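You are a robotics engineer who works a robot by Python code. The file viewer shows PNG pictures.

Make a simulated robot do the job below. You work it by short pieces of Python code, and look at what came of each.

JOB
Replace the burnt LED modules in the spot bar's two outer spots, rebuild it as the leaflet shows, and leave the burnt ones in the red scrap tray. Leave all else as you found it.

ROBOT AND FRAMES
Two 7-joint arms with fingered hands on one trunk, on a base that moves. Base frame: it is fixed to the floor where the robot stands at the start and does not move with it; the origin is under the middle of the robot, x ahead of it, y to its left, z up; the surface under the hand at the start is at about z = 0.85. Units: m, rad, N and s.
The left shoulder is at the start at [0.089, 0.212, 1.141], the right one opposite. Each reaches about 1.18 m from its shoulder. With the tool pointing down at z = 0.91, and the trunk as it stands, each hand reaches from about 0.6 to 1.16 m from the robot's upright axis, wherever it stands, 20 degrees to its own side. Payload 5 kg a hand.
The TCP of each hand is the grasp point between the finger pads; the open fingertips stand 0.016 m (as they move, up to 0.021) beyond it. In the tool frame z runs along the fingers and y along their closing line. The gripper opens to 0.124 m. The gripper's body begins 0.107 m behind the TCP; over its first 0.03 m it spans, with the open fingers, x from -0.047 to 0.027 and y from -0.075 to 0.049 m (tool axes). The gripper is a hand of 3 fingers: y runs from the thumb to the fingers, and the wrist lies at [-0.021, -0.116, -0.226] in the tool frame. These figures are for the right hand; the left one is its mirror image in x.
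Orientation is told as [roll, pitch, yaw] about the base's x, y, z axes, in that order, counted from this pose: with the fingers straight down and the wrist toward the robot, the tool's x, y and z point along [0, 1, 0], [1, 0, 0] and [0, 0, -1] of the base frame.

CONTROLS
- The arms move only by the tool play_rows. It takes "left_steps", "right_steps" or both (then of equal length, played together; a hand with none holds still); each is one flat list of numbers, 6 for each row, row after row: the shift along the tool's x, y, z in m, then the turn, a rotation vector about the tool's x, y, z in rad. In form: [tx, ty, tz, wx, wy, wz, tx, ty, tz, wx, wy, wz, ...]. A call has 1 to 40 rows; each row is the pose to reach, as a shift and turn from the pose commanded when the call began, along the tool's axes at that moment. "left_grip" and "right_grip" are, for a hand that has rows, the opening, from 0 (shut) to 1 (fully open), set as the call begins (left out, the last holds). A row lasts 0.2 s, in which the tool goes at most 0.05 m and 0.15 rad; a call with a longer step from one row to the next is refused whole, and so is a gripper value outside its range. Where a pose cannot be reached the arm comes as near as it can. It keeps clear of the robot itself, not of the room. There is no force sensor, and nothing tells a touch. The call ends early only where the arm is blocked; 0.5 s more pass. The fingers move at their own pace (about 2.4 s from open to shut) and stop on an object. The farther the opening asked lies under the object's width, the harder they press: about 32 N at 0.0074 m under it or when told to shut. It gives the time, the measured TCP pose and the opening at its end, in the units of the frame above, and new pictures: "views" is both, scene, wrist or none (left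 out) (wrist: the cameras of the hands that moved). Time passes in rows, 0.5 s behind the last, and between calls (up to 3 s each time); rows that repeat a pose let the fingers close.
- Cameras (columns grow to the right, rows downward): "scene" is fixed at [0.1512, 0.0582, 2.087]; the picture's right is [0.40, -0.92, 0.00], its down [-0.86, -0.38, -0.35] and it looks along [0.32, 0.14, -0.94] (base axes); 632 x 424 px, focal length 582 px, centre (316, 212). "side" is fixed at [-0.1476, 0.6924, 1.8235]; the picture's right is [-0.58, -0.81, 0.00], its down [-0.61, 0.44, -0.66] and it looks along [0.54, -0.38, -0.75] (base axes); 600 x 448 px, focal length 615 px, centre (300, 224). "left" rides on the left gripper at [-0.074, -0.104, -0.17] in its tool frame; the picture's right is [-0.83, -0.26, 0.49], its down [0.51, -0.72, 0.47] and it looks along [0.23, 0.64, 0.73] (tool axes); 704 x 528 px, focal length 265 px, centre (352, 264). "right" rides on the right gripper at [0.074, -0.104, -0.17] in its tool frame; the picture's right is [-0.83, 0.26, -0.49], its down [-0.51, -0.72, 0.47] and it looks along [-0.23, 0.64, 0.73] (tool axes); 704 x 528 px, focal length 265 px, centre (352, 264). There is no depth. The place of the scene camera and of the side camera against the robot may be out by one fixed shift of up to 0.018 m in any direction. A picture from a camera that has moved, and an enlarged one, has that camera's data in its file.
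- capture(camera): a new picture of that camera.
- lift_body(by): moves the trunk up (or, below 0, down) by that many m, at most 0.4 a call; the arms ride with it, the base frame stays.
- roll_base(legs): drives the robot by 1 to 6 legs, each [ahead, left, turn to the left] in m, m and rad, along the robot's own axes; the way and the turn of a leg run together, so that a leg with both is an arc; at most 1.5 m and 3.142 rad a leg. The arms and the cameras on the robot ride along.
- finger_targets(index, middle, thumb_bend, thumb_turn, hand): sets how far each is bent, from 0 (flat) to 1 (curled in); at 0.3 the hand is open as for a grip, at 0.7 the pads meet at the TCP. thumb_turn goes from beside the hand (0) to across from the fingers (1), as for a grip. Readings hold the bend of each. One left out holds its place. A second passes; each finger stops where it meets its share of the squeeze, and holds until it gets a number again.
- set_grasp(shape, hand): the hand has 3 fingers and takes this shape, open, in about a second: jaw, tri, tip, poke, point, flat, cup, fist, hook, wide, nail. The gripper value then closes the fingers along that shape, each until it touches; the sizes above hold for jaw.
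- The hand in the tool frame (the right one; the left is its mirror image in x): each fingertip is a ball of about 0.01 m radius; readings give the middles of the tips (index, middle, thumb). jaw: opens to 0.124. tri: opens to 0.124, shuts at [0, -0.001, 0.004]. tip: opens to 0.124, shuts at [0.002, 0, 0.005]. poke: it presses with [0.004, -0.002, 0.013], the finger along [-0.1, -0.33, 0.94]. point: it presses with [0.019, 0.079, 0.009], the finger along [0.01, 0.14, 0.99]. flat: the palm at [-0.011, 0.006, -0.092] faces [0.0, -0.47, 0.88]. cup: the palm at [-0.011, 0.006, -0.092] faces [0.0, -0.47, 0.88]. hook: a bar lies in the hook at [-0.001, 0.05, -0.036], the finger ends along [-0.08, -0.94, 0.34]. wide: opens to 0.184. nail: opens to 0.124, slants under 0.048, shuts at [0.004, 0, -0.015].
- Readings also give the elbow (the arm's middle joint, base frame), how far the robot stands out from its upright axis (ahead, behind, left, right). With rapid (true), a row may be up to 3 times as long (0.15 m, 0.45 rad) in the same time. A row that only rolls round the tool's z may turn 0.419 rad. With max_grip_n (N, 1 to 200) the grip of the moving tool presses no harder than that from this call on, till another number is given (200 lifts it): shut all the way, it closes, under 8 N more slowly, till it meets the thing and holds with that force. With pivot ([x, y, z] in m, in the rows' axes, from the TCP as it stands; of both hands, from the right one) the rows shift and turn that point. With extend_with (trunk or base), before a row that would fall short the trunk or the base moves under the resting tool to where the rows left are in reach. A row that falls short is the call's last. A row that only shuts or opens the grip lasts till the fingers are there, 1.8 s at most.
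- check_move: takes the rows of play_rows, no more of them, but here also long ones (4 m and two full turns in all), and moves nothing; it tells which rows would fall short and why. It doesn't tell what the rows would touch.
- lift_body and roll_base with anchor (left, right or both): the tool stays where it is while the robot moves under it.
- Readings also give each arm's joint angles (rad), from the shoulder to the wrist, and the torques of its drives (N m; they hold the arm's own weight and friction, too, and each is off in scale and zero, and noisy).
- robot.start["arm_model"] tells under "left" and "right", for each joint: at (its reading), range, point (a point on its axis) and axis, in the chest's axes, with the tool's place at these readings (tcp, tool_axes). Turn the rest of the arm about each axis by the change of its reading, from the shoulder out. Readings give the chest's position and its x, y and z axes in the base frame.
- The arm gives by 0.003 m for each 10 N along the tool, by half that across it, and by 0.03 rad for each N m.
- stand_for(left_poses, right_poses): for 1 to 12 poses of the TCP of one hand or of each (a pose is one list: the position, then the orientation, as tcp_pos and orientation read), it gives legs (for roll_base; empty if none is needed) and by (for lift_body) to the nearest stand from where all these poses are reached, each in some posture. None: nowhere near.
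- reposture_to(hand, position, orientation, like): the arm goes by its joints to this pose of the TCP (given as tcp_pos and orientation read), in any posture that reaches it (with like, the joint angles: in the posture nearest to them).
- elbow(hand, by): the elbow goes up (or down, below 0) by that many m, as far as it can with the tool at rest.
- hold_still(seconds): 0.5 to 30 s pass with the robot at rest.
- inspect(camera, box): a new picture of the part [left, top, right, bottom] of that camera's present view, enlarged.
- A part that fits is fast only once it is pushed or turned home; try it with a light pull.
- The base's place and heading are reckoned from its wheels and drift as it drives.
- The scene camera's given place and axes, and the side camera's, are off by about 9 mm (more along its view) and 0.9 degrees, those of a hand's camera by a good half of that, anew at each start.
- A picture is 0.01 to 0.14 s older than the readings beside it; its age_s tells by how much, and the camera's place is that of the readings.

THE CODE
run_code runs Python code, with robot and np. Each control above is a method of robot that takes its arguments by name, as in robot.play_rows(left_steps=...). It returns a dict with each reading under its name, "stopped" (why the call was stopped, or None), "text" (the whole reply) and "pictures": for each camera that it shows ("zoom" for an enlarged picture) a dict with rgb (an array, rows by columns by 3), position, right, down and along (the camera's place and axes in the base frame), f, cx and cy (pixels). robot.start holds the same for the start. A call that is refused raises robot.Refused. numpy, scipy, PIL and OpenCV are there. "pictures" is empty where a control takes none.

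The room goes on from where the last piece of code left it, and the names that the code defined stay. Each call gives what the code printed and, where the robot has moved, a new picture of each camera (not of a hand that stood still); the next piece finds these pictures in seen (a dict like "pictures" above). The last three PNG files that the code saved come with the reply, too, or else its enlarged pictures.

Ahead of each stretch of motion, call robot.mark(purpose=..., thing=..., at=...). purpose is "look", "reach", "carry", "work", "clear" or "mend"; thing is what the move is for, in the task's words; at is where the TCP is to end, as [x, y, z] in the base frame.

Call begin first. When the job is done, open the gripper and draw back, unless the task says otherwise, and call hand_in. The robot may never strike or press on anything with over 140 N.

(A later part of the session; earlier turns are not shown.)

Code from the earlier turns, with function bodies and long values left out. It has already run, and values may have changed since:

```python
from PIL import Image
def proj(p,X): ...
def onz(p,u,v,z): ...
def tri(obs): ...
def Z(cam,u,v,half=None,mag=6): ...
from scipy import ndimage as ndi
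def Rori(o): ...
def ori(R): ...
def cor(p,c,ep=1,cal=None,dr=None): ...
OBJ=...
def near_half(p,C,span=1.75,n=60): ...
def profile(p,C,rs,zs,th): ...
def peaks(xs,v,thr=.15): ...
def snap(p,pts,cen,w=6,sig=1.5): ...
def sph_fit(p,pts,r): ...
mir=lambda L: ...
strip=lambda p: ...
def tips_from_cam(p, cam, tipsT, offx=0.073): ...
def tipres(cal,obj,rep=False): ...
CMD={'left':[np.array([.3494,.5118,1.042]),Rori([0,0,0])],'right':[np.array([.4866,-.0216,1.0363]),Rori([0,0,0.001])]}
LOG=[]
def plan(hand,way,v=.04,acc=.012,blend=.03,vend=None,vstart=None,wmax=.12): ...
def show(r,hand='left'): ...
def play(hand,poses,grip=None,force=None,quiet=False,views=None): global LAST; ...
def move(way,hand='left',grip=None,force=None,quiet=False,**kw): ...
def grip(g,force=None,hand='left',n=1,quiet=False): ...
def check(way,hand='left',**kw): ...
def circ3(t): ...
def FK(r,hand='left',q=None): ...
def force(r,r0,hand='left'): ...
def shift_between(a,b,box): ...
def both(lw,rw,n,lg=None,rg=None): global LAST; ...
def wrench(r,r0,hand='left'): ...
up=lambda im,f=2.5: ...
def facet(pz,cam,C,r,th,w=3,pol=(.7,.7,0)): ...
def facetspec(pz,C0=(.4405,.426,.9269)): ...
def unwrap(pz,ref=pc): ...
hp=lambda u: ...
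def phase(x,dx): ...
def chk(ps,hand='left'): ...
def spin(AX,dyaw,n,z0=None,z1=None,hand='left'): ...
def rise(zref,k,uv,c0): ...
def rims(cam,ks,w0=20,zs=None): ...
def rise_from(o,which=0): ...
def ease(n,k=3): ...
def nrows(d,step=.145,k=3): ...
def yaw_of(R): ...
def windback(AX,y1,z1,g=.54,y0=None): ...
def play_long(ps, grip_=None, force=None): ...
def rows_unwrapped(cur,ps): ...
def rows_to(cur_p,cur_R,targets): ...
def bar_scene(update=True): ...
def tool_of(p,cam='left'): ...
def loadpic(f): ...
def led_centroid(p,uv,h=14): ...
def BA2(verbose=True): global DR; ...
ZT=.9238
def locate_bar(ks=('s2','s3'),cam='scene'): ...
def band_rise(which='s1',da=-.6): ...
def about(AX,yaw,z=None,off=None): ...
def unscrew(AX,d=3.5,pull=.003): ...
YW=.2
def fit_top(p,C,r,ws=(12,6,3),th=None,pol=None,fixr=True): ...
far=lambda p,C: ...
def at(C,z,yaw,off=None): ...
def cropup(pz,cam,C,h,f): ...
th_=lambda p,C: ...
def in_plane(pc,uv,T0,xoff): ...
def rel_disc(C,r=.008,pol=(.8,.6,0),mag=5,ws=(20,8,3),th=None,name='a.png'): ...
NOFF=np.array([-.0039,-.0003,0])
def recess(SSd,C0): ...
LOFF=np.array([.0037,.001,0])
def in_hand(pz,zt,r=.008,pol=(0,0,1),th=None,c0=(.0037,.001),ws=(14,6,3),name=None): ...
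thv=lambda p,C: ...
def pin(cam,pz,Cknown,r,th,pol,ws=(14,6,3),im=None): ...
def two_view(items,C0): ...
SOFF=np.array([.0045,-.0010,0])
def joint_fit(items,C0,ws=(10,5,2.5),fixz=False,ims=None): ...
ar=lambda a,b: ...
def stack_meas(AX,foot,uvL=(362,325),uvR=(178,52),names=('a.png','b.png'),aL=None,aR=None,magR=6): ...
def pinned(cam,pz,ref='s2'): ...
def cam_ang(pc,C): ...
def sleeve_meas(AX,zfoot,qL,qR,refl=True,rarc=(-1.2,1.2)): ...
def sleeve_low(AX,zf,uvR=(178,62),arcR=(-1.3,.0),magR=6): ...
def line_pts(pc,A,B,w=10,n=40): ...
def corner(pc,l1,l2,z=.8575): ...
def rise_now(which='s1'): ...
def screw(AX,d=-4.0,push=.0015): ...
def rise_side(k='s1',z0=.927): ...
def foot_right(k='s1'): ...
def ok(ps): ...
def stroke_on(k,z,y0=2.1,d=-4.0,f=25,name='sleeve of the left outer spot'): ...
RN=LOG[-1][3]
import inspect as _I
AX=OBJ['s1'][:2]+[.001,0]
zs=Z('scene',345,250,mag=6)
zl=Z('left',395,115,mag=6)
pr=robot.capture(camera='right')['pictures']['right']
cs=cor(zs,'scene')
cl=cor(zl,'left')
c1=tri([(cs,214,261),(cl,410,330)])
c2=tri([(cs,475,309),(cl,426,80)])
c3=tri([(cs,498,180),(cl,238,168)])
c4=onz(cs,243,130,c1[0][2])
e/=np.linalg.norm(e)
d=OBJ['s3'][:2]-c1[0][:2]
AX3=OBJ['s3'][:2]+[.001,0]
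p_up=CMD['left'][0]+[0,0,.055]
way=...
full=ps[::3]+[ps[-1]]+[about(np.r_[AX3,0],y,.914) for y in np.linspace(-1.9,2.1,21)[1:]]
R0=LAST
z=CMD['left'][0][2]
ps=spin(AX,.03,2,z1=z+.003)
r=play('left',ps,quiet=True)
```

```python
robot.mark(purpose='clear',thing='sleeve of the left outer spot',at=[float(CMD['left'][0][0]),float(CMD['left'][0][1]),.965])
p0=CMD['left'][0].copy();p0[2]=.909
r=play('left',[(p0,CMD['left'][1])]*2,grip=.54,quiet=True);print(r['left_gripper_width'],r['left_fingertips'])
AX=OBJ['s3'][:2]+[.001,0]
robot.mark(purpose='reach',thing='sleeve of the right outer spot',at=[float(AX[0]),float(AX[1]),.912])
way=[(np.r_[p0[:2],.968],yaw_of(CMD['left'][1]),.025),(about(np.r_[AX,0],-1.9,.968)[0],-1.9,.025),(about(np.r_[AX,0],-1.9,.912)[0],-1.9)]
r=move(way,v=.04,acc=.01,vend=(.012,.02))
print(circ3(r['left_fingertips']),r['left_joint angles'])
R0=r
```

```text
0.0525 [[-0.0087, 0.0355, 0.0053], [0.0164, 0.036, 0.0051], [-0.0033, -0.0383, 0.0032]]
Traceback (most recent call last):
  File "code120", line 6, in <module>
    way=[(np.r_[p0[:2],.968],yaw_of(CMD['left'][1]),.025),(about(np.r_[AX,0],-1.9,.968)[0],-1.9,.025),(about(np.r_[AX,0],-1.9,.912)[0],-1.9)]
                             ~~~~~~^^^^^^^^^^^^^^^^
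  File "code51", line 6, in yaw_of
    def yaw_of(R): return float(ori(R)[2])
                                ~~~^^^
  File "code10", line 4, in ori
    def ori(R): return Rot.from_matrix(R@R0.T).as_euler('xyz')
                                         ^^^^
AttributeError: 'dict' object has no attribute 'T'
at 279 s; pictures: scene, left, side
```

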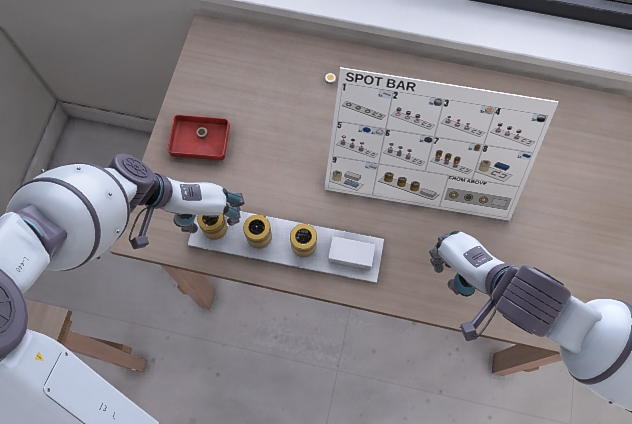

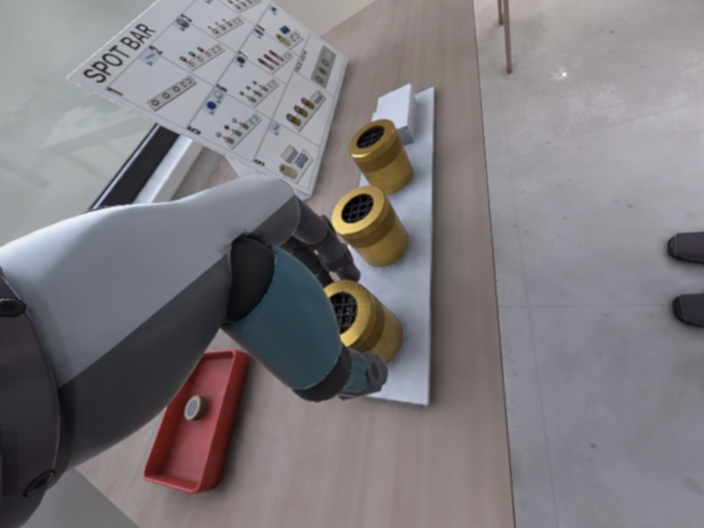

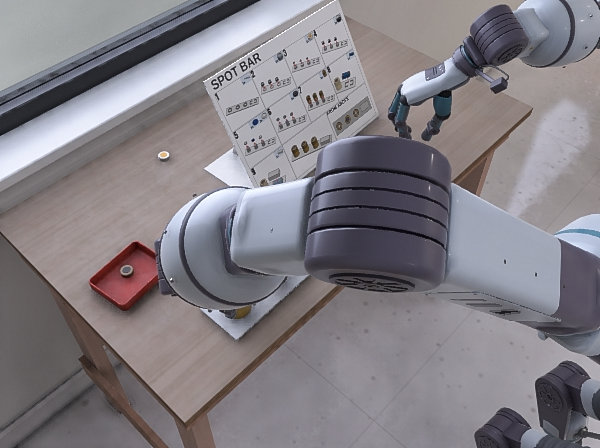

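```python
R0=np.array([[0,1,0],[1,0,0],[0,0,-1.]]).T
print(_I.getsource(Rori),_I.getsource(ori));print(yaw_of(CMD['left'][1]),Rori([0,0,0]))
import types,dis
used=set()
def _walk(co):
    for i in dis.get_instructions(co):
        if i.opname=='LOAD_GLOBAL': used.add(i.argval)
    for c in co.co_consts:
        if isinstance(c,types.CodeType): _walk(c)
for _k,_v in list(globals().items()):
    if isinstance(_v,types.FunctionType) and _v.__globals__ is globals(): _walk(_v.__code__)
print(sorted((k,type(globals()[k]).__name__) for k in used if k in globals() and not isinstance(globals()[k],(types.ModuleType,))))
```

```text
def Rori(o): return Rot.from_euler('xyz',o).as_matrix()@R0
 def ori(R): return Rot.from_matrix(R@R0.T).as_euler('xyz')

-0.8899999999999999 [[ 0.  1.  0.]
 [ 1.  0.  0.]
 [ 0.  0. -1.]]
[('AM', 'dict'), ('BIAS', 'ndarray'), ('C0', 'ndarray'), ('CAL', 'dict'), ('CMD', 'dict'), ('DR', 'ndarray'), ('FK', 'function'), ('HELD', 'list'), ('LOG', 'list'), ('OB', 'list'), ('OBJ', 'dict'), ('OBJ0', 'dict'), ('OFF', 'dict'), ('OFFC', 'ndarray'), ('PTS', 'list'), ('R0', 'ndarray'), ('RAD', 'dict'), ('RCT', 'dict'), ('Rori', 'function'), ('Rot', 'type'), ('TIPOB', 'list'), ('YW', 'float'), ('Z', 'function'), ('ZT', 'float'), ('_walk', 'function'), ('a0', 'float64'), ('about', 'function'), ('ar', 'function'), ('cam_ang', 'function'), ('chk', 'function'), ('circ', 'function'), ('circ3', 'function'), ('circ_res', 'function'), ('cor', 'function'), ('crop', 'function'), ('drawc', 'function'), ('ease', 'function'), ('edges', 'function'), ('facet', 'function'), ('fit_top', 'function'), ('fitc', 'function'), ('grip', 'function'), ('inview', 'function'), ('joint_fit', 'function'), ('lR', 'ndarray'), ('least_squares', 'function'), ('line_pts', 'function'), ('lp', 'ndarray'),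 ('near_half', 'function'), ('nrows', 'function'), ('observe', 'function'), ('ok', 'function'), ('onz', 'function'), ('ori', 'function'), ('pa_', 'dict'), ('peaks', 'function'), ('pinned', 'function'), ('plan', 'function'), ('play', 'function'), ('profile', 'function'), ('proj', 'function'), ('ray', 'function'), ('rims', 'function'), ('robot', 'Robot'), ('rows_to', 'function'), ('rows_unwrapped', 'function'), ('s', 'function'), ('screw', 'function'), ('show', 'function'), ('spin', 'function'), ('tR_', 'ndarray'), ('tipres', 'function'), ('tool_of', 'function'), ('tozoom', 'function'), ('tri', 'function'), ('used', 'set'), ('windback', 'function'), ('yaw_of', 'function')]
at 279 s; pictures: none, as the robot has not moved
```

```python
robot.mark(purpose='reach',thing='sleeve of the right outer spot',at=[float(AX[0]),float(AX[1]),.912])
way=[(np.r_[p0[:2],.968],yaw_of(CMD['left'][1]),.025),(about(np.r_[AX,0],-1.9,.968)[0],-1.9,.025),(about(np.r_[AX,0],-1.9,.912)[0],-1.9)]
ok(plan('left',way,v=.04,acc=.01,vend=(.012,.02)))
r=move(way,v=.04,acc=.01,vend=(.012,.02))
print(circ3(r['left_fingertips']),r['left_joint angles'])
RF=r
_=locate_bar(ks=('s1','s2'))
```

```text
t 282.5 stopped None tcp [0.4759 0.2341 0.9115] err mm [-0.3  0.3 -0.5] ori [-0.004, 0.001, -1.896] w 0.067
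  tips [[-0.0091, 0.0428, 0.0044], [0.0148, 0.0438, 0.0057], [-0.0002, -0.0445, 0.0042]] bend [0.48, 0.48, 0.48, 1.0]
  q [-0.016, 2.32, 0.162, 1.887, -0.267, 1.004, 1.21] elbow [0.1941, 0.4606, 1.392] tau [27.02, 19.02, 10.99, -5.16, 0.93, 0.53, 0.02]
(array([0.0047, 0.0001]), np.float64(0.04486263912027193)) [-0.016, 2.32, 0.162, 1.887, -0.267, 1.004, 1.21]
scene s1 [0.4369 0.4275 0.9238] 70 0.09
scene s2 [0.458  0.3298 0.9238] 90 0.02
bar [0.4369 0.4275 0.9238] [0.479  0.2322 0.9237] moved mm [-7.6148  0.0551  0.0263] [-3.4178  0.888   0.    ]
at 283 s; pictures: scene, left, side, 666_zoom.png, 667_zoom.png
```

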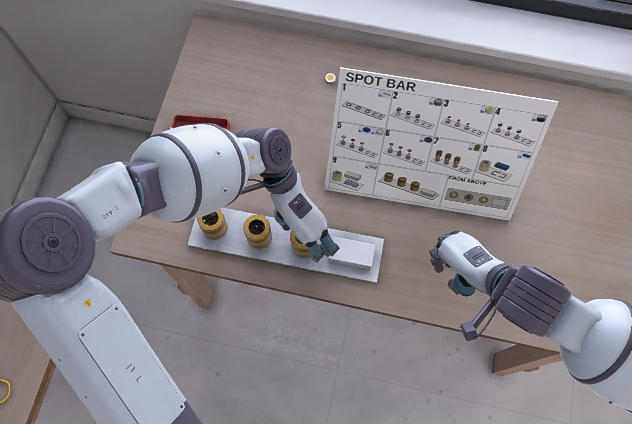

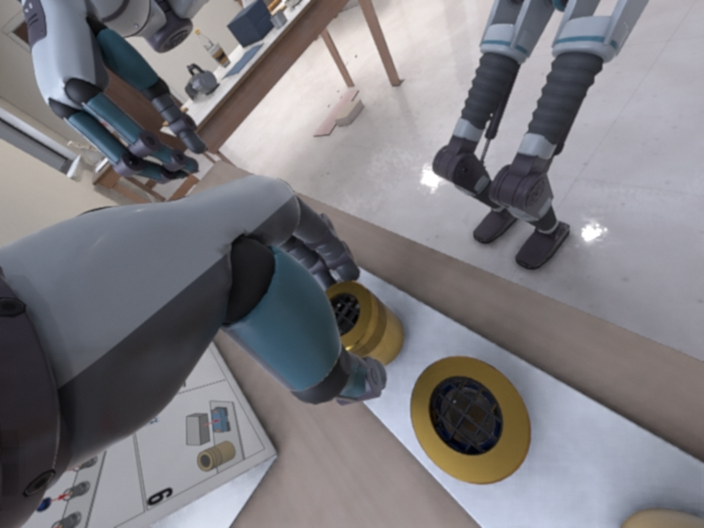

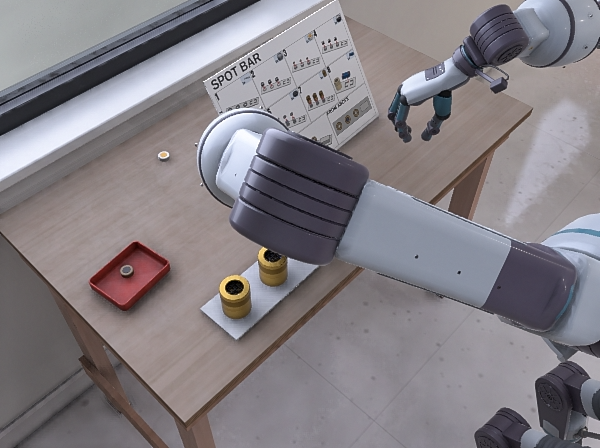

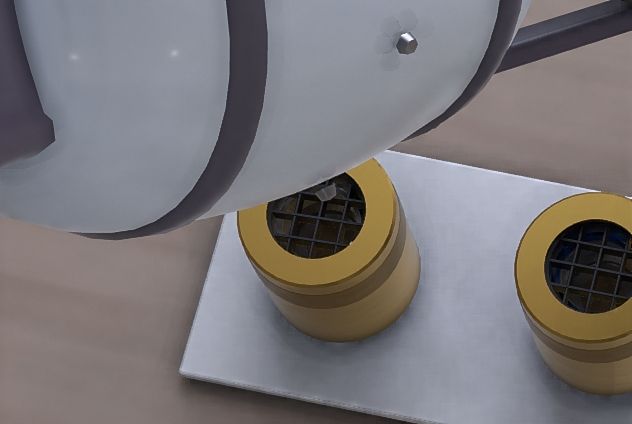

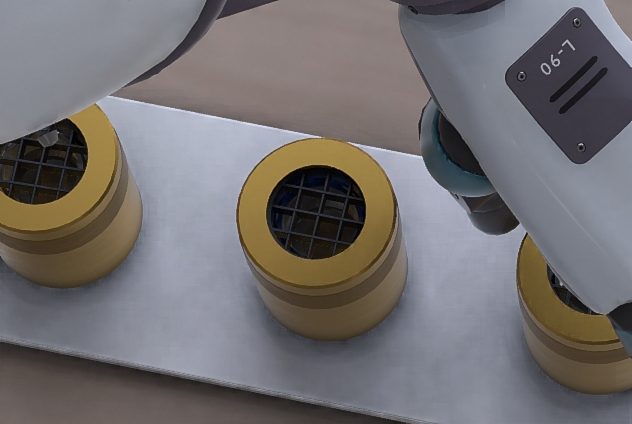

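```python
NM='sleeve of the right outer spot'
robot.mark(purpose='work',thing=NM+' (unscrew)',at=[float(AX[0]),float(AX[1]),.9135])
r=grip(0,force=25,quiet=True);print('grip',circ3(r['left_fingertips']),r['left_fingertips'],np.round(force(r,RF),1))
assert circ3(r['left_fingertips'])[1]<.0372
RG=r
ps=unscrew(AX,4.0,pull=.0005);print(len(ps));ok(ps)
r=play('left',ps)
print(circ3(r['left_fingertips']))
_=locate_bar(ks=('s1','s2'))
```

```text
grip (array([0.0049, 0.0005]), np.float64(0.0345426199051498)) [[-0.0088, 0.0322, 0.005], [0.0155, 0.0334, 0.0042], [-0.0011, -0.0335, 0.0027]] [1.2 0.8 0.7]
30
t 290.5 stopped None tcp [0.4844 0.2351 0.9135] err mm [ 0.6  0.9 -0.3] ori [0.0, 0.0, 2.099] w 0.0437
  tips [[-0.0089, 0.0309, 0.0053], [0.0157, 0.0318, 0.0044], [-0.0002, -0.0351, 0.0029]] bend [0.57, 0.56, 0.57, 1.0]
  q [-0.162, 2.557, 0.447, 2.037, 1.957, -1.48, 3.011] elbow [0.281, 0.3627, 1.4202] tau [30.67, 10.05, 10.08, -5.3, -0.11, -1.12, -0.06]
(array([ 0.0046, -0.0009]), np.float64(0.034535824737244515))
scene s1 [0.4348 0.4254 0.9238] 18 1.37
scene s2 [0.4579 0.3298 0.9238] 35 0.04
bar [0.4348 0.4254 0.9238] [0.4811 0.2343 0.9237] moved mm [-9.7344 -2.0613  0.0263] [-1.335   3.0026  0.    ]
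at 290 s; pictures: scene, left, side, 673_zoom.png, 674_zoom.png
```

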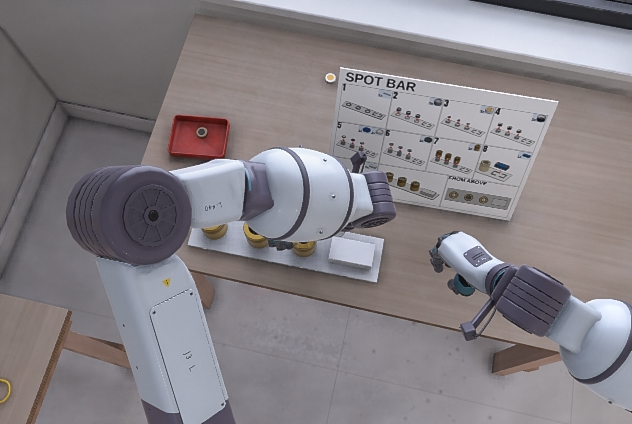

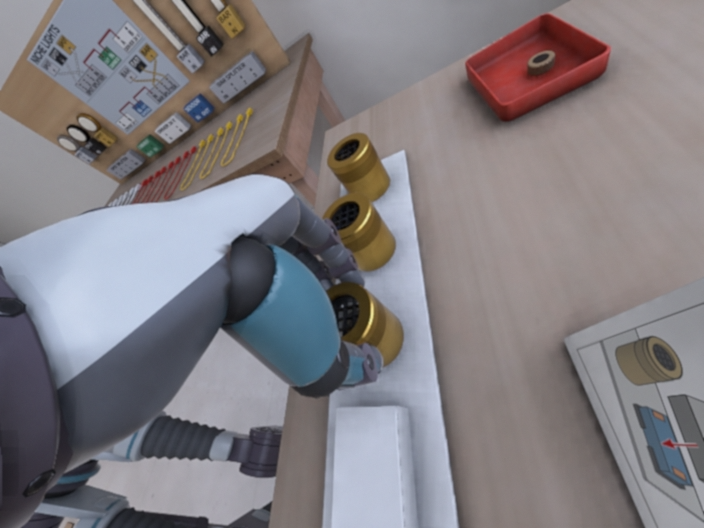

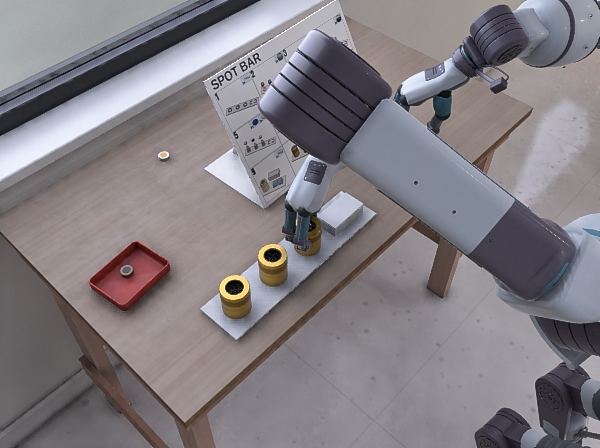

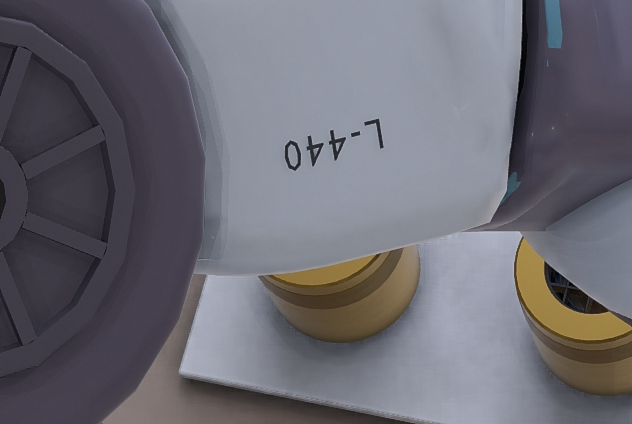

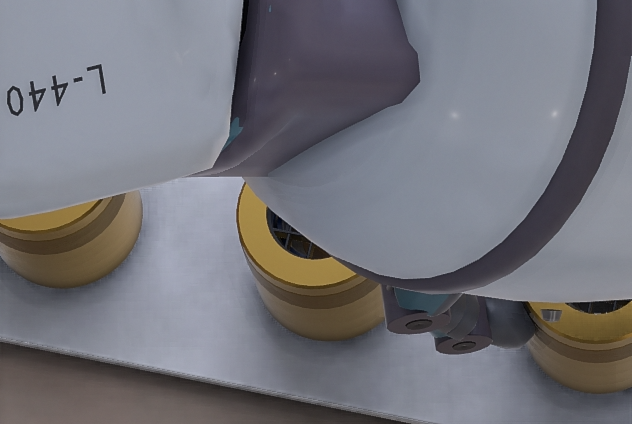

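```python
OBJ['s1']=np.array([.4369,.4275,.9238]);OBJ['s2']=np.array([.4580,.3299,.9238]);OBJ['s3']=np.array([.4791,.2322,.9238])
rise_now('s3');foot_right('s3')
```

```text
s3 band edges [(0.8962, 3.6), (0.9125, 5.9)] | s2 [(0.8964, 0.5), (0.8967, 0.5), (0.8983, 1.4), (0.8996, 1.0), (0.9093, 1.0), (0.9113, 1.0), (0.9138, 0.5), (0.9147, 0.8), (0.9165, 1.0), (0.9178, 0.6)]
s3 right: foot [0.8566 0.855 ] rise mm 1.6
at 290 s; pictures: a.png
```

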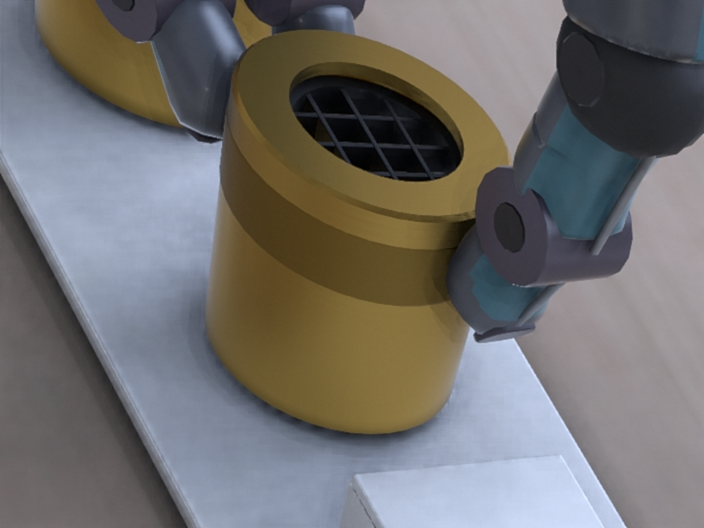

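```python
def s3_rise(pic=None,show_=False):
    pf=robot.capture(camera='right')['pictures']['right'] if pic is None else pic
    pc=dict(PCR);pc['rgb']=pf['rgb']
    C=OBJ['s3'];a=cam_ang(pc,C);zs_=np.arange(.850,.925,.0001)
    v=profile(pc,C,0*zs_+.028,zs_,a-.35+np.linspace(-.2,.2,21))
    return zs_,v
PCR=cor(pr,'right')
zz,v0=s3_rise(pr);zz,v1=s3_rise()
for v in(v0,v1): print(peaks(zz,v,.3))
def lag(v0,v1,lo=.893,hi=.919):
    g0=np.gradient(ndi.gaussian_filter1d(v0[:,0],4));g1=np.gradient(ndi.gaussian_filter1d(v1[:,0],4));m=np.where((zz>lo)&(zz<.904))[0]
    sc=[(g0[m]*g1[m+k]).sum() for k in range(-20,120)];return (np.argmax(sc)-20)*.1
print('rise mm',lag(v0,v1))
```

```text
[(0.8569, 2.2), (0.8975, 1.3), (0.9134, 1.2), (0.9226, 0.9)]
[(0.8508, 0.6), (0.8578, 1.2), (0.8989, 1.0), (0.9146, 1.0)]
rise mm 1.4000000000000001
at 290 s; pictures: none, as the robot has not moved
```

```python
def stroke_off(z,y0=-1.9,d=4.0,pull=.0005):
    ps=windback(AX,y0,z);ok(ps)
    robot.mark(purpose='work',thing=NM+' (regrip to unscrew)',at=[float(AX[0]),float(AX[1]),float(z)])
    r=play('left',ps,grip=.54,quiet=True);w=r['left_gripper_width'];rf=r
    r=grip(0,force=25,quiet=True);print('open',w,'grip',circ3(r['left_fingertips']),r['left_joint angles'],np.round(force(r,rf),1))
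    assert circ3(r['left_fingertips'])[1]<.0372
    ps=unscrew(AX,d,pull=pull);ok(ps)
    robot.mark(purpose='work',thing=NM+' (unscrew)',at=[float(AX[0]),float(AX[1]),float(z+.002)])
    return play('left',ps)
for i,z_ in enumerate((.913,.914,.9155)):
    r=stroke_off(z_)
    zz,v1=s3_rise();rr=lag(v0,v1);print('rise mm',rr,peaks(zz,v1,.3))
    if abs(rr-1.273*(i+2))>.7: print('unexpected');break
Image.fromarray(Z('right',237,140,mag=6)['rgb']).save('a.png')
```

```text
open 0.0671 grip (array([ 0.0071, -0.0005]), np.float64(0.034983772049115715)) [-0.269, 1.991, 0.665, 1.892, 2.443, -1.18, -1.552] [ 0.3 -0.3  1.3]
t 306.0 stopped None tcp [0.4848 0.2343 0.9149] err mm [1.  0.1 0.1] ori [-0.002, 0.001, 2.106] w 0.044
  tips [[-0.0088, 0.0307, 0.0049], [0.0147, 0.0331, 0.0054], [-0.0006, -0.0343, 0.0046]] bend [0.57, 0.55, 0.57, 1.0]
  q [-0.157, 2.557, 0.449, 2.037, 1.96, -1.484, 3.014] elbow [0.2785, 0.3639, 1.4179] tau [29.51, 10.86, 10.15, -3.71, 0.63, -1.31, -0.17]
rise mm 2.2 [(0.8511, 0.6), (0.8515, 0.6), (0.8522, 0.6), (0.8526, 0.6), (0.8531, 0.6), (0.8588, 1.2), (0.8592, 1.2), (0.8996, 1.1), (0.9157, 1.1), (0.9244, 0.4), (0.9248, 0.4)]
open 0.0668 grip (array([ 0.0039, -0.0003]), np.float64(0.03506483099885155)) [-0.265, 1.988, 0.665, 1.89, 2.449, -1.182, -1.557] [-0.3 -0.7  0.3]
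t 322.0 stopped None tcp [0.4834 0.2338 0.915 ] err mm [-0.4 -0.4 -0.8] ori [-0.005, 0.0, 2.102] w 0.0455
  tips [[-0.0091, 0.0319, 0.0051], [0.015, 0.0331, 0.0047], [-0.0017, -0.035, 0.0034]] bend [0.56, 0.55, 0.57, 1.0]
  q [-0.159, 2.553, 0.454, 2.037, 1.957, -1.491, 3.014] elbow [0.2775, 0.3643, 1.4199] tau [30.32, 10.82, 9.94, -4.83, 0.16, -1.23, -0.11]
rise mm 3.8000000000000003 [(0.8501, 0.6), (0.8517, 0.6), (0.8522, 0.6), (0.8527, 0.6), (0.8531, 0.6), (0.8536, 0.6), (0.8541, 0.6), (0.8544, 0.6), (0.8602, 1.1), (0.8607, 1.1), (0.9012, 1.0), (0.9169, 1.0)]
open 0.0663 grip (array([ 0.0045, -0.001 ]), np.float64(0.03547183822254574)) [-0.262, 1.988, 0.667, 1.892, 2.449, -1.185, -1.553] [0.8 0.3 0.6]
t 337.6 stopped None tcp [0.4828 0.2353 0.9168] err mm [-1.   1.1 -0.5] ori [0.001, -0.002, 2.097] w 0.0433
  tips [[-0.0085, 0.0297, 0.0044], [0.0165, 0.0328, 0.0051], [-0.0015, -0.0351, 0.0038]] bend [0.57, 0.55, 0.57, 1.0]
  q [-0.152, 2.557, 0.449, 2.037, 1.962, -1.491, 3.005] elbow [0.2735, 0.3649, 1.4222] tau [29.02, 10.83, 10.24, -4.55, 0.4, -0.99, -0.12]
rise mm 5.1000000000000005 [(0.8509, 0.5), (0.8513, 0.5), (0.8517, 0.5), (0.8522, 0.5), (0.8527, 0.5), (0.8531, 0.5), (0.8537, 0.5), (0.8542, 0.5), (0.8546, 0.5), (0.8551, 0.5), (0.8602, 1.3), (0.9026, 1.0), (0.9184, 1.0)]
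at 338 s; pictures: scene, left, side, a.png
```

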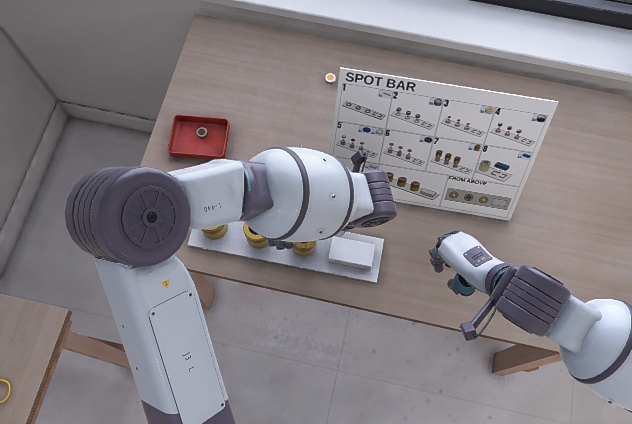

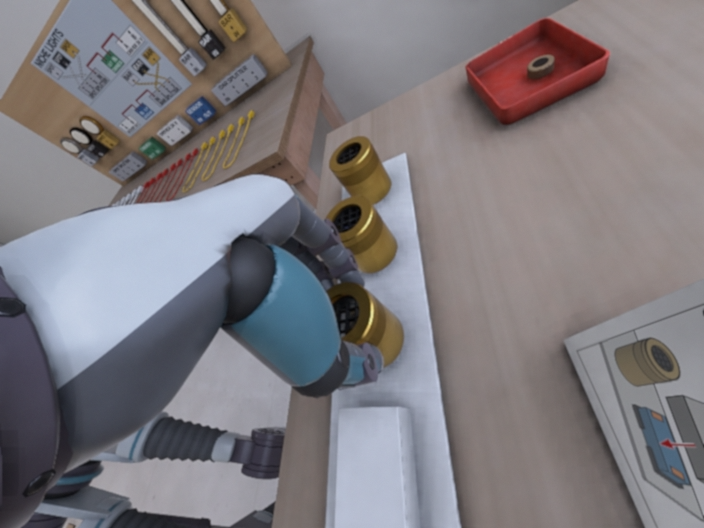

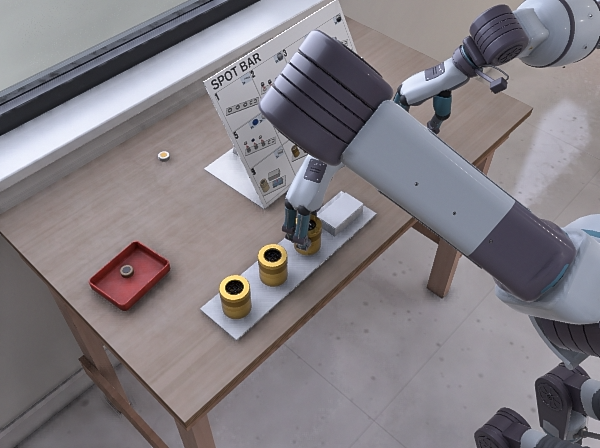

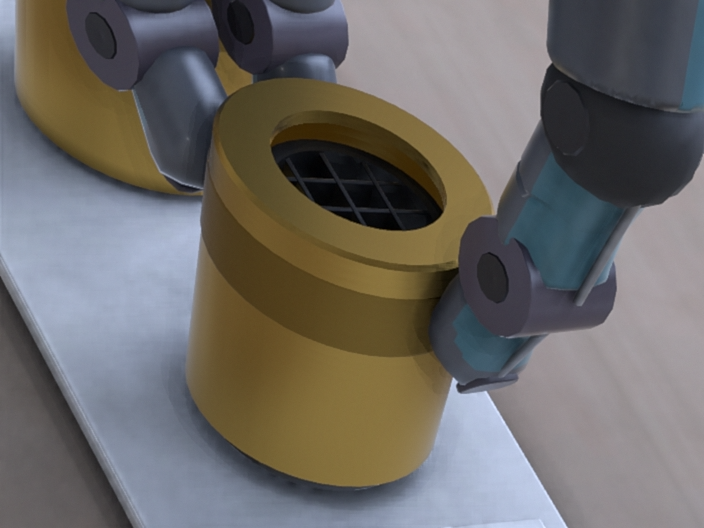

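```python
r=stroke_off(.9165,y0=-1.7,d=3.3,pull=.003)
zz,v1=s3_rise();rr=lag(v0,v1);print('rise mm',rr,peaks(zz,v1,.3),np.round(force(r,LOG[-2][3]),1))
Image.fromarray(Z('right',237,140,mag=6)['rgb']).save('a.png')
print(CMD['left'][0],circ3(r['left_fingertips']))
```

```text
open 0.0663 grip (array([ 0.0048, -0.0009]), np.float64(0.03425759985557586)) [-0.183, 1.948, 0.597, 1.941, 2.416, -1.068, -1.377] [0.1 0.4 1.4]
t 352.5 stopped None tcp [0.4835 0.2322 0.9192] err mm [-0.8  0.1 -1.4] ori [-0.003, 0.003, 1.594] w 0.0444
  tips [[-0.0086, 0.0306, 0.0049], [0.0158, 0.0327, 0.0049], [-0.0015, -0.0347, 0.0033]] bend [0.56, 0.56, 0.57, 1.0]
  q [-0.208, 2.358, 0.63, 2.192, 1.574, -1.609, 2.744] elbow [0.2547, 0.4379, 1.3654] tau [28.01, 11.66, 11.68, -4.08, -0.7, -1.17, 0.01]
rise mm 7.5 [(0.8603, 1.6), (0.8607, 1.6), (0.865, 0.8), (0.8654, 0.8), (0.905, 1.0), (0.9206, 1.1)] [ 3.4 10.4 -1. ]
[0.4843 0.2321 0.9206] (array([ 0.0064, -0.0008]), np.float64(0.034801189323250846))
at 352 s; pictures: scene, left, side, a.png
```

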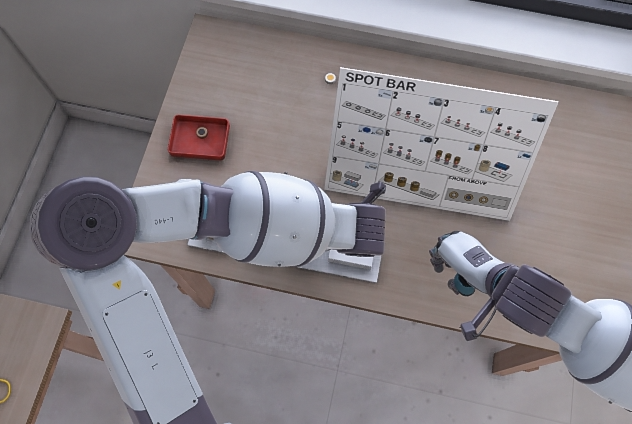

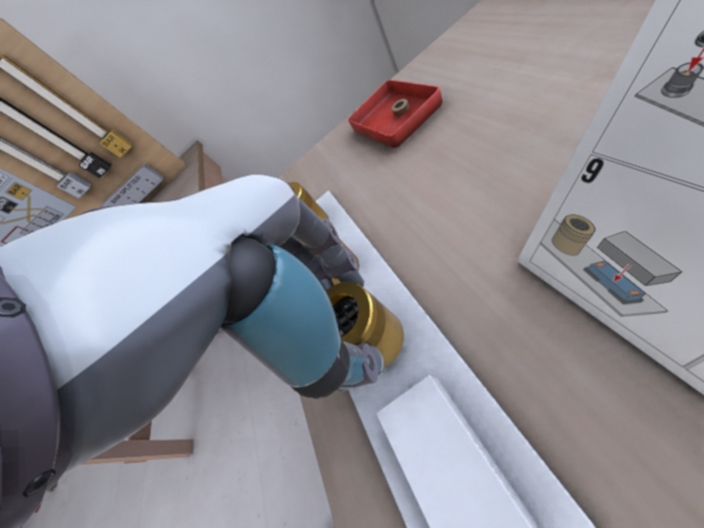

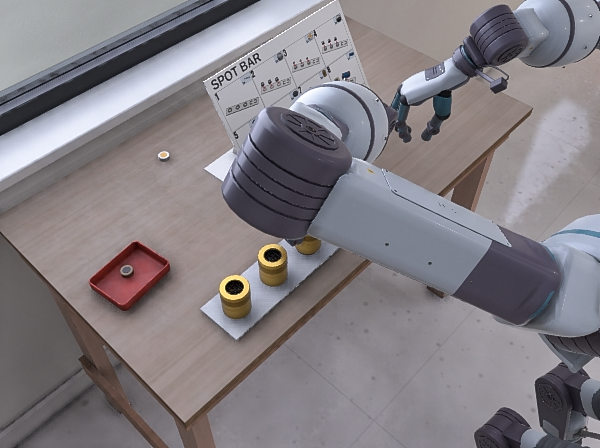

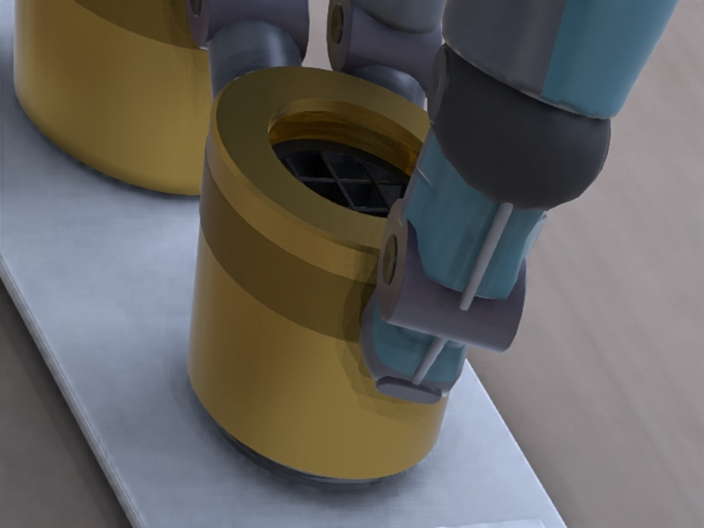

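```python
PS=np.array([.55,.435,0]);YP=.9
pc0=CMD['left'][0].copy()
way=[(np.r_[pc0[:2],1.003],1.6,.012),(at(PS,1.0,YP),YP,.04),(at(PS,.9027,YP),YP)]
kw=dict(v=.035,acc=.008,vstart=(.011,.06),vend=(.005,.008))
ps=plan('left',way,**kw);print(len(ps));ok(ps)
for p,R_ in ps[:12]: print(np.round(p-pc0,4),round(yaw_of(R_),3))
robot.mark(purpose='carry',thing=NM+' (set aside)',at=[float(PS[0]),float(PS[1]),.903])
r=move(way,**kw)
print(circ3(r['left_fingertips']))
Image.fromarray(Z('right',237,140,mag=6)['rgb']).save('a.png')
pf=robot.capture(camera='right')['pictures']['right']
Image.fromarray(Z('right',*proj(cor(pf,'right'),np.r_[PS[:2],.88]),mag=6)['rgb']).save('b.png')
```

```text
22
[0.    0.    0.006] 1.6
[0.     0.     0.0166] 1.6
[0.     0.     0.0272] 1.6
[0.     0.     0.0379] 1.6
[0.     0.     0.0485] 1.6
[0.     0.     0.0591] 1.6
[0.     0.0001 0.0728] 1.6
[0.0038 0.011  0.0823] 1.562
[0.0106 0.0304 0.082 ] 1.494
[0.0186 0.0533 0.0817] 1.414
[0.0266 0.0763 0.0814] 1.333
[0.0346 0.0992 0.0811] 1.253
t 357.1 stopped None tcp [0.5519 0.4321 0.903 ] err mm [-2.1 -0.1  0. ] ori [0.004, -0.004, 0.9] w 0.045
  tips [[-0.0086, 0.0306, 0.0049], [0.0151, 0.0318, 0.0039], [0.0005, -0.0344, 0.003]] bend [0.57, 0.56, 0.57, 1.0]
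  q [-0.019, 1.878, 0.412, 2.042, 1.03, -1.295, 1.7] elbow [0.0957, 0.5645, 1.2533] tau [21.95, 25.34, 16.01, -2.31, -1.26, 0.05, 0.02]
(array([ 0.0049, -0.0007]), np.float64(0.03402861953946202))
at 357 s; pictures: scene, left, side, a.png, b.png
```

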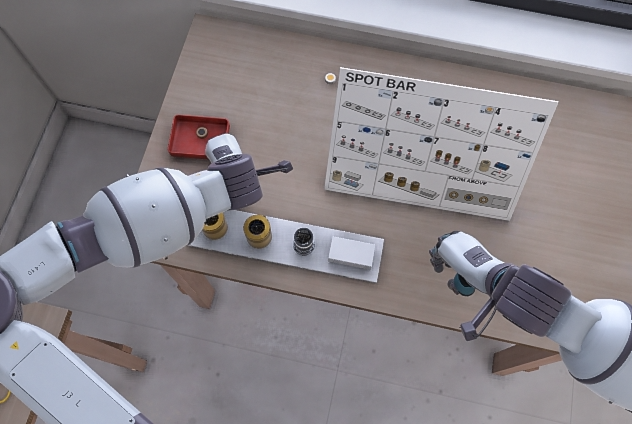

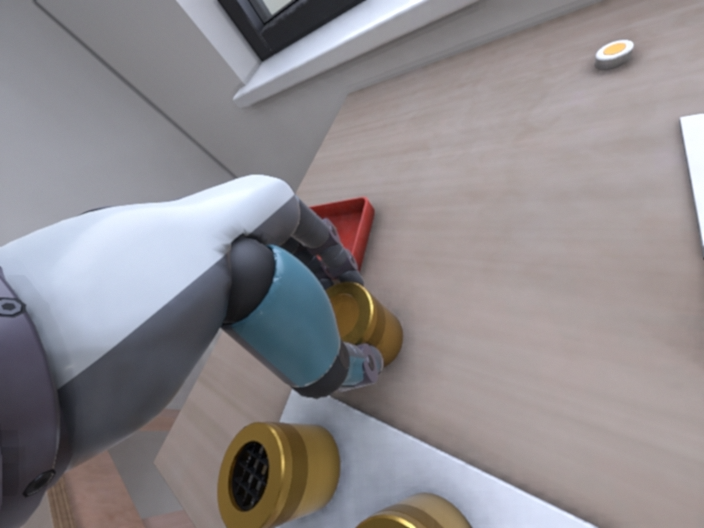

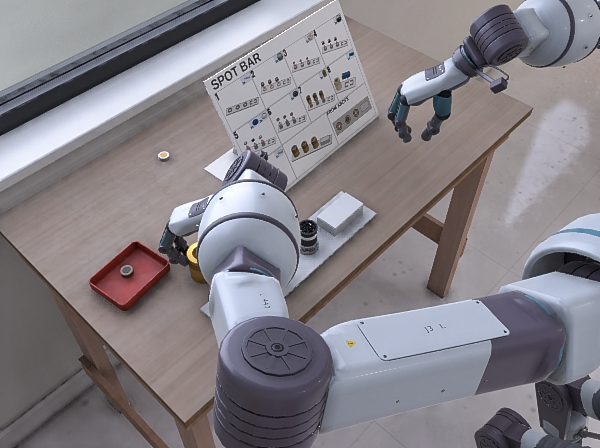

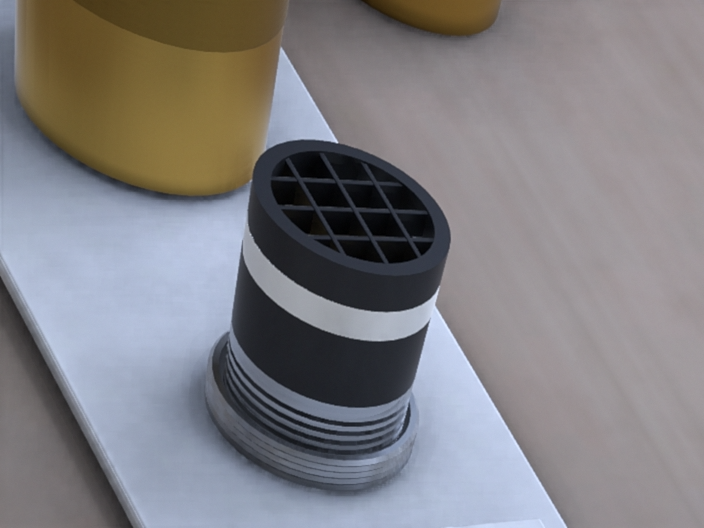

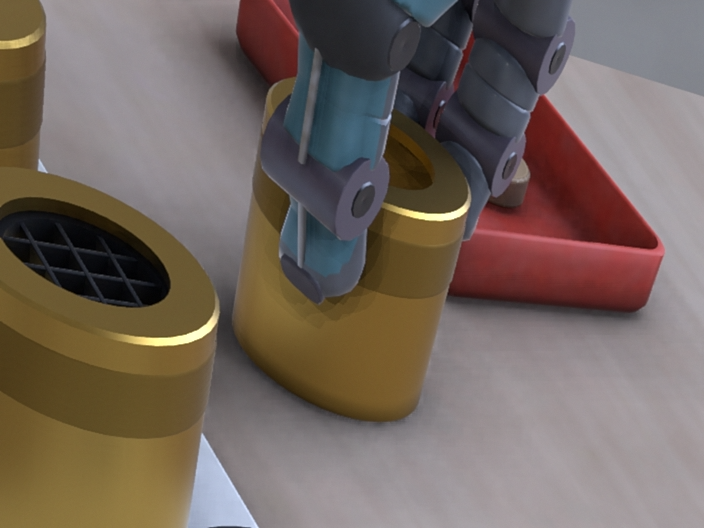

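```python
STK0=Z('right',237,140,mag=6);STK0s=Z('scene',304,240,mag=6);STK0d=Z('side',309,238,mag=6)
Image.fromarray(STK0s['rgb']).save('a.png');Image.fromarray(STK0d['rgb']).save('b.png')
a=fit_top(cor(STK0s,'scene'),np.r_[OBJ['s3'][:2],.9203],.02,ws=(10,5,3),pol=(.6,.6,.6),th=lambda p,C:near_half(p,C,1.5)+np.pi);print('grid top',a[:3])
for i,(h,p,R_,rr) in enumerate(LOG):
    if 120<rr['time_s']<235: print(i,h,round(rr['time_s'],1),np.round(p,4),round(yaw_of(R_),2),rr[h+'_tcp_pos'],rr[h+'_gripper_width'],rr[h+'_shape'])
print(SOFF,NOFF,LOFF,YW)
```

```text
grid top (array([0.4789, 0.2321, 0.9203]), 0.02, np.float64(0.2361869048044419))
40 left 120.2 [0.4339 0.4284 0.915 ] -1.7 [0.4348, 0.4293, 0.9146] 0.0665 jaw
41 left 121.5 [0.4339 0.4284 0.915 ] -1.7 [0.4345, 0.4296, 0.9141] 0.0481 jaw
42 left 127.5 [0.4422 0.4284 0.9201] 1.8 [0.4423, 0.4298, 0.9197] 0.0441 jaw
43 left 129.6 [0.4422 0.4284 0.998 ] 1.8 [0.4416, 0.4296, 0.9966] 0.0441 jaw
44 left 133.9 [0.4056 0.5478 0.904 ] 0.2 [0.4037, 0.548, 0.9028] 0.0441 jaw
45 left 135.4 [0.4056 0.5478 0.904 ] 0.2 [0.4055, 0.5487, 0.9037] 0.0671 jaw
46 left 137.7 [0.4386 0.4224 0.9453] 0.2 [0.4381, 0.4234, 0.9447] 0.0672 jaw
47 left 138.9 [0.4386 0.4224 0.8965] 0.2 [0.4382, 0.4233, 0.896] 0.0672 jaw
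48 left 140.8 [0.4386 0.4224 0.8965] 0.2 [0.4382, 0.4235, 0.8964] 0.0297 jaw
49 left 142.6 [0.4386 0.4224 0.9265] 0.2 [0.4379, 0.4231, 0.9251] 0.0302 jaw
50 left 145.5 [0.5464 0.4408 0.8675] 0.2 [0.5454, 0.4421, 0.8666] 0.0302 jaw
51 left 147.3 [0.5464 0.4408 0.8665] 0.2 [0.5448, 0.441, 0.8658] 0.0568 jaw
52 left 149.7 [0.436  0.4309 0.9303] 0.2 [0.4346, 0.4305, 0.9296] 0.0565 jaw
53 left 152.9 [0.436  0.4309 0.9303] 0.2 [0.4346, 0.4305, 0.9297] 0.0378 nail
54 left 154.5 [0.4361 0.431  0.8785] 0.2 [0.4356, 0.4302, 0.8771] 0.0296 nail
55 left 156.3 [0.4361 0.431  0.8775] 0.2 [0.4361, 0.4302, 0.8774] 0.0193 nail
56 left 157.6 [0.4361 0.431  0.8995] 0.2 [0.435, 0.4309, 0.8989] 0.0173 nail
57 left 162.0 [0.6388 0.5606 0.8568] -1.23 [0.6385, 0.5623, 0.856] 0.0171 nail
58 left 163.1 [0.6388 0.5606 0.8568] -1.23 [0.6385, 0.5623, 0.8561] 0.0269 nail
59 left 167.0 [0.6879 0.3484 0.9253] 0.2 [0.687, 0.348, 0.923] 0.0269 nail
60 left 172.8 [0.6872 0.3483 0.8671] 0.2 [0.6866, 0.3489, 0.8669] 0.0415 jaw
61 left 174.5 [0.6872 0.3483 0.8671] 0.2 [0.6865, 0.3489, 0.8673] 0.0149 jaw
62 left 175.5 [0.6872 0.3483 0.8871] 0.2 [0.6869, 0.3471, 0.8866] 0.0142 jaw
63 left 178.8 [0.4385 0.4236 0.9053] 0.2 [0.437, 0.4239, 0.9046] 0.0144 jaw
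64 left 180.2 [0.438  0.4226 0.8958] 0.2 [0.4361, 0.4223, 0.9013] 0.0018 jaw
65 left 181.3 [0.438  0.4226 0.912 ] 0.2 [0.4375, 0.423, 0.9122] 0.0018 jaw
66 left 183.1 [0.5454 0.4407 0.9153] 0.2 [0.5446, 0.4406, 0.9135] 0.0606 jaw
67 left 184.8 [0.546  0.4406 0.8665] 0.2 [0.5451, 0.4405, 0.8659] 0.0606 jaw
68 left 185.9 [0.546  0.4406 0.8665] 0.2 [0.5449, 0.4404, 0.8661] 0.0435 jaw
69 left 187.2 [0.546  0.4406 0.8676] 0.2 [0.5448, 0.442, 0.8677] 0.0308 jaw
70 left 190.1 [0.4395 0.4228 0.9083] 0.2 [0.4367, 0.4237, 0.9085] 0.0296 jaw
71 left 191.4 [0.4405 0.4219 0.8979] 0.2 [0.4391, 0.4224, 0.8983] 0.0297 jaw
72 left 191.9 [0.4397 0.4224 0.8979] 0.2 [0.439, 0.4224, 0.8982] 0.0297 jaw
73 left 192.4 [0.4388 0.423  0.8979] 0.2 [0.4388, 0.4219, 0.8979] 0.0297 jaw
74 left 194.2 [0.4388 0.423  0.8979] 0.2 [0.4388, 0.422, 0.8978] 0.0747 jaw
75 left 197.5 [0.4065 0.5506 0.9453] 1.1 [0.4054, 0.5504, 0.9432] 0.0754 jaw
76 left 198.7 [0.4082 0.5501 0.9018] 1.1 [0.4064, 0.5517, 0.9011] 0.0754 jaw
77 left 200.6 [0.4082 0.5501 0.9018] 1.1 [0.4066, 0.5515, 0.9011] 0.0455 jaw
78 left 204.9 [0.4413 0.4294 0.9803] 2.1 [0.4413, 0.4291, 0.9785] 0.0444 jaw
79 left 206.7 [0.44   0.4294 0.923 ] 2.1 [0.4383, 0.4303, 0.9236] 0.0444 jaw
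80 left 207.7 [0.4409 0.4304 0.9145] 2.1 [0.4405, 0.431, 0.915] 0.0442 jaw
81 left 214.1 [0.4337 0.4279 0.9122] -1.9 [0.4334, 0.4279, 0.9133] 0.0441 jaw
82 left 221.9 [0.4416 0.4295 0.9145] 2.1 [0.4408, 0.4283, 0.9145] 0.0665 jaw
83 left 223.4 [0.4416 0.4295 0.9145] 2.1 [0.4408, 0.4285, 0.9142] 0.0474 jaw
84 left 229.7 [0.434  0.4291 0.912 ] -1.9 [0.4334, 0.4299, 0.9118] 0.0461 jaw
[ 0.0045 -0.001   0.    ] [-0.0039 -0.0003  0.    ] [0.0037 0.001  0.    ] 0.2
at 357 s; pictures: a.png, b.png
```

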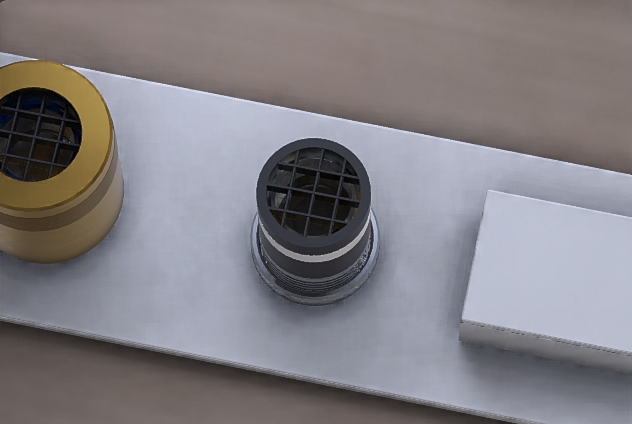

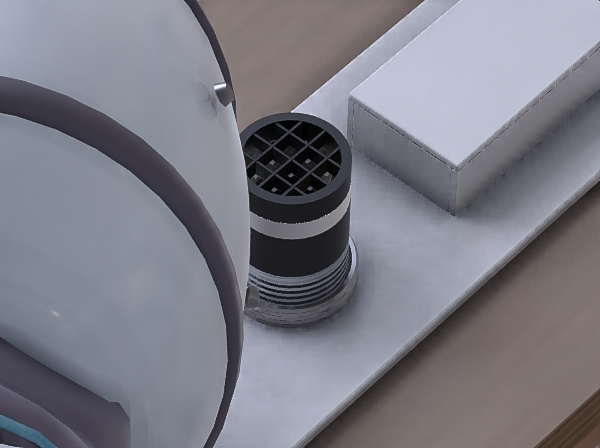

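```python
robot.mark(purpose='clear',thing=NM,at=[float(PS[0]),float(PS[1]),.96])
r=grip(.54,quiet=True);print(r['left_gripper_width'])
S3=np.array([.4790,.2322,ZT]);SO=np.array([.0045,-.0005,0])
pc0=CMD['left'][0].copy()
way=[(np.r_[pc0[:2],.968],YP,.025),(at(S3,.968,YW,SO),YW,.025),(at(S3,.8962,YW,SO),YW)]
kw=dict(v=.04,acc=.01,vend=(.009,.03))
ok(plan('left',way,**kw))
robot.mark(purpose='reach',thing='reflector with lens and grid of the right outer spot',at=[float(x) for x in way[-1][0]])
r=move(way,**kw);print(circ3(r['left_fingertips']))
Image.fromarray(Z('right',237,140,mag=6)['rgb']).save('a.png');Image.fromarray(Z('left',362,325,mag=5)['rgb']).save('b.png')
```

```text
0.0659
t 362.4 stopped None tcp [0.4803 0.2281 0.8967] err mm [-0.9  0.2  0.2] ori [0.0, -0.003, 0.202] w 0.0667
  tips [[-0.0086, 0.0426, 0.0048], [0.0159, 0.0433, 0.005], [-0.0002, -0.0443, 0.004]] bend [0.48, 0.49, 0.48, 1.0]
  q [-0.033, 1.915, 0.45, 2.403, 0.93, -1.084, 1.489] elbow [0.1062, 0.5584, 1.2648] tau [17.84, 20.46, 13.5, -0.25, -1.02, 0.29, 0.07]
(array([0.0049, 0.    ]), np.float64(0.04463616361439756))
at 362 s; pictures: scene, left, side, a.png, b.png
```

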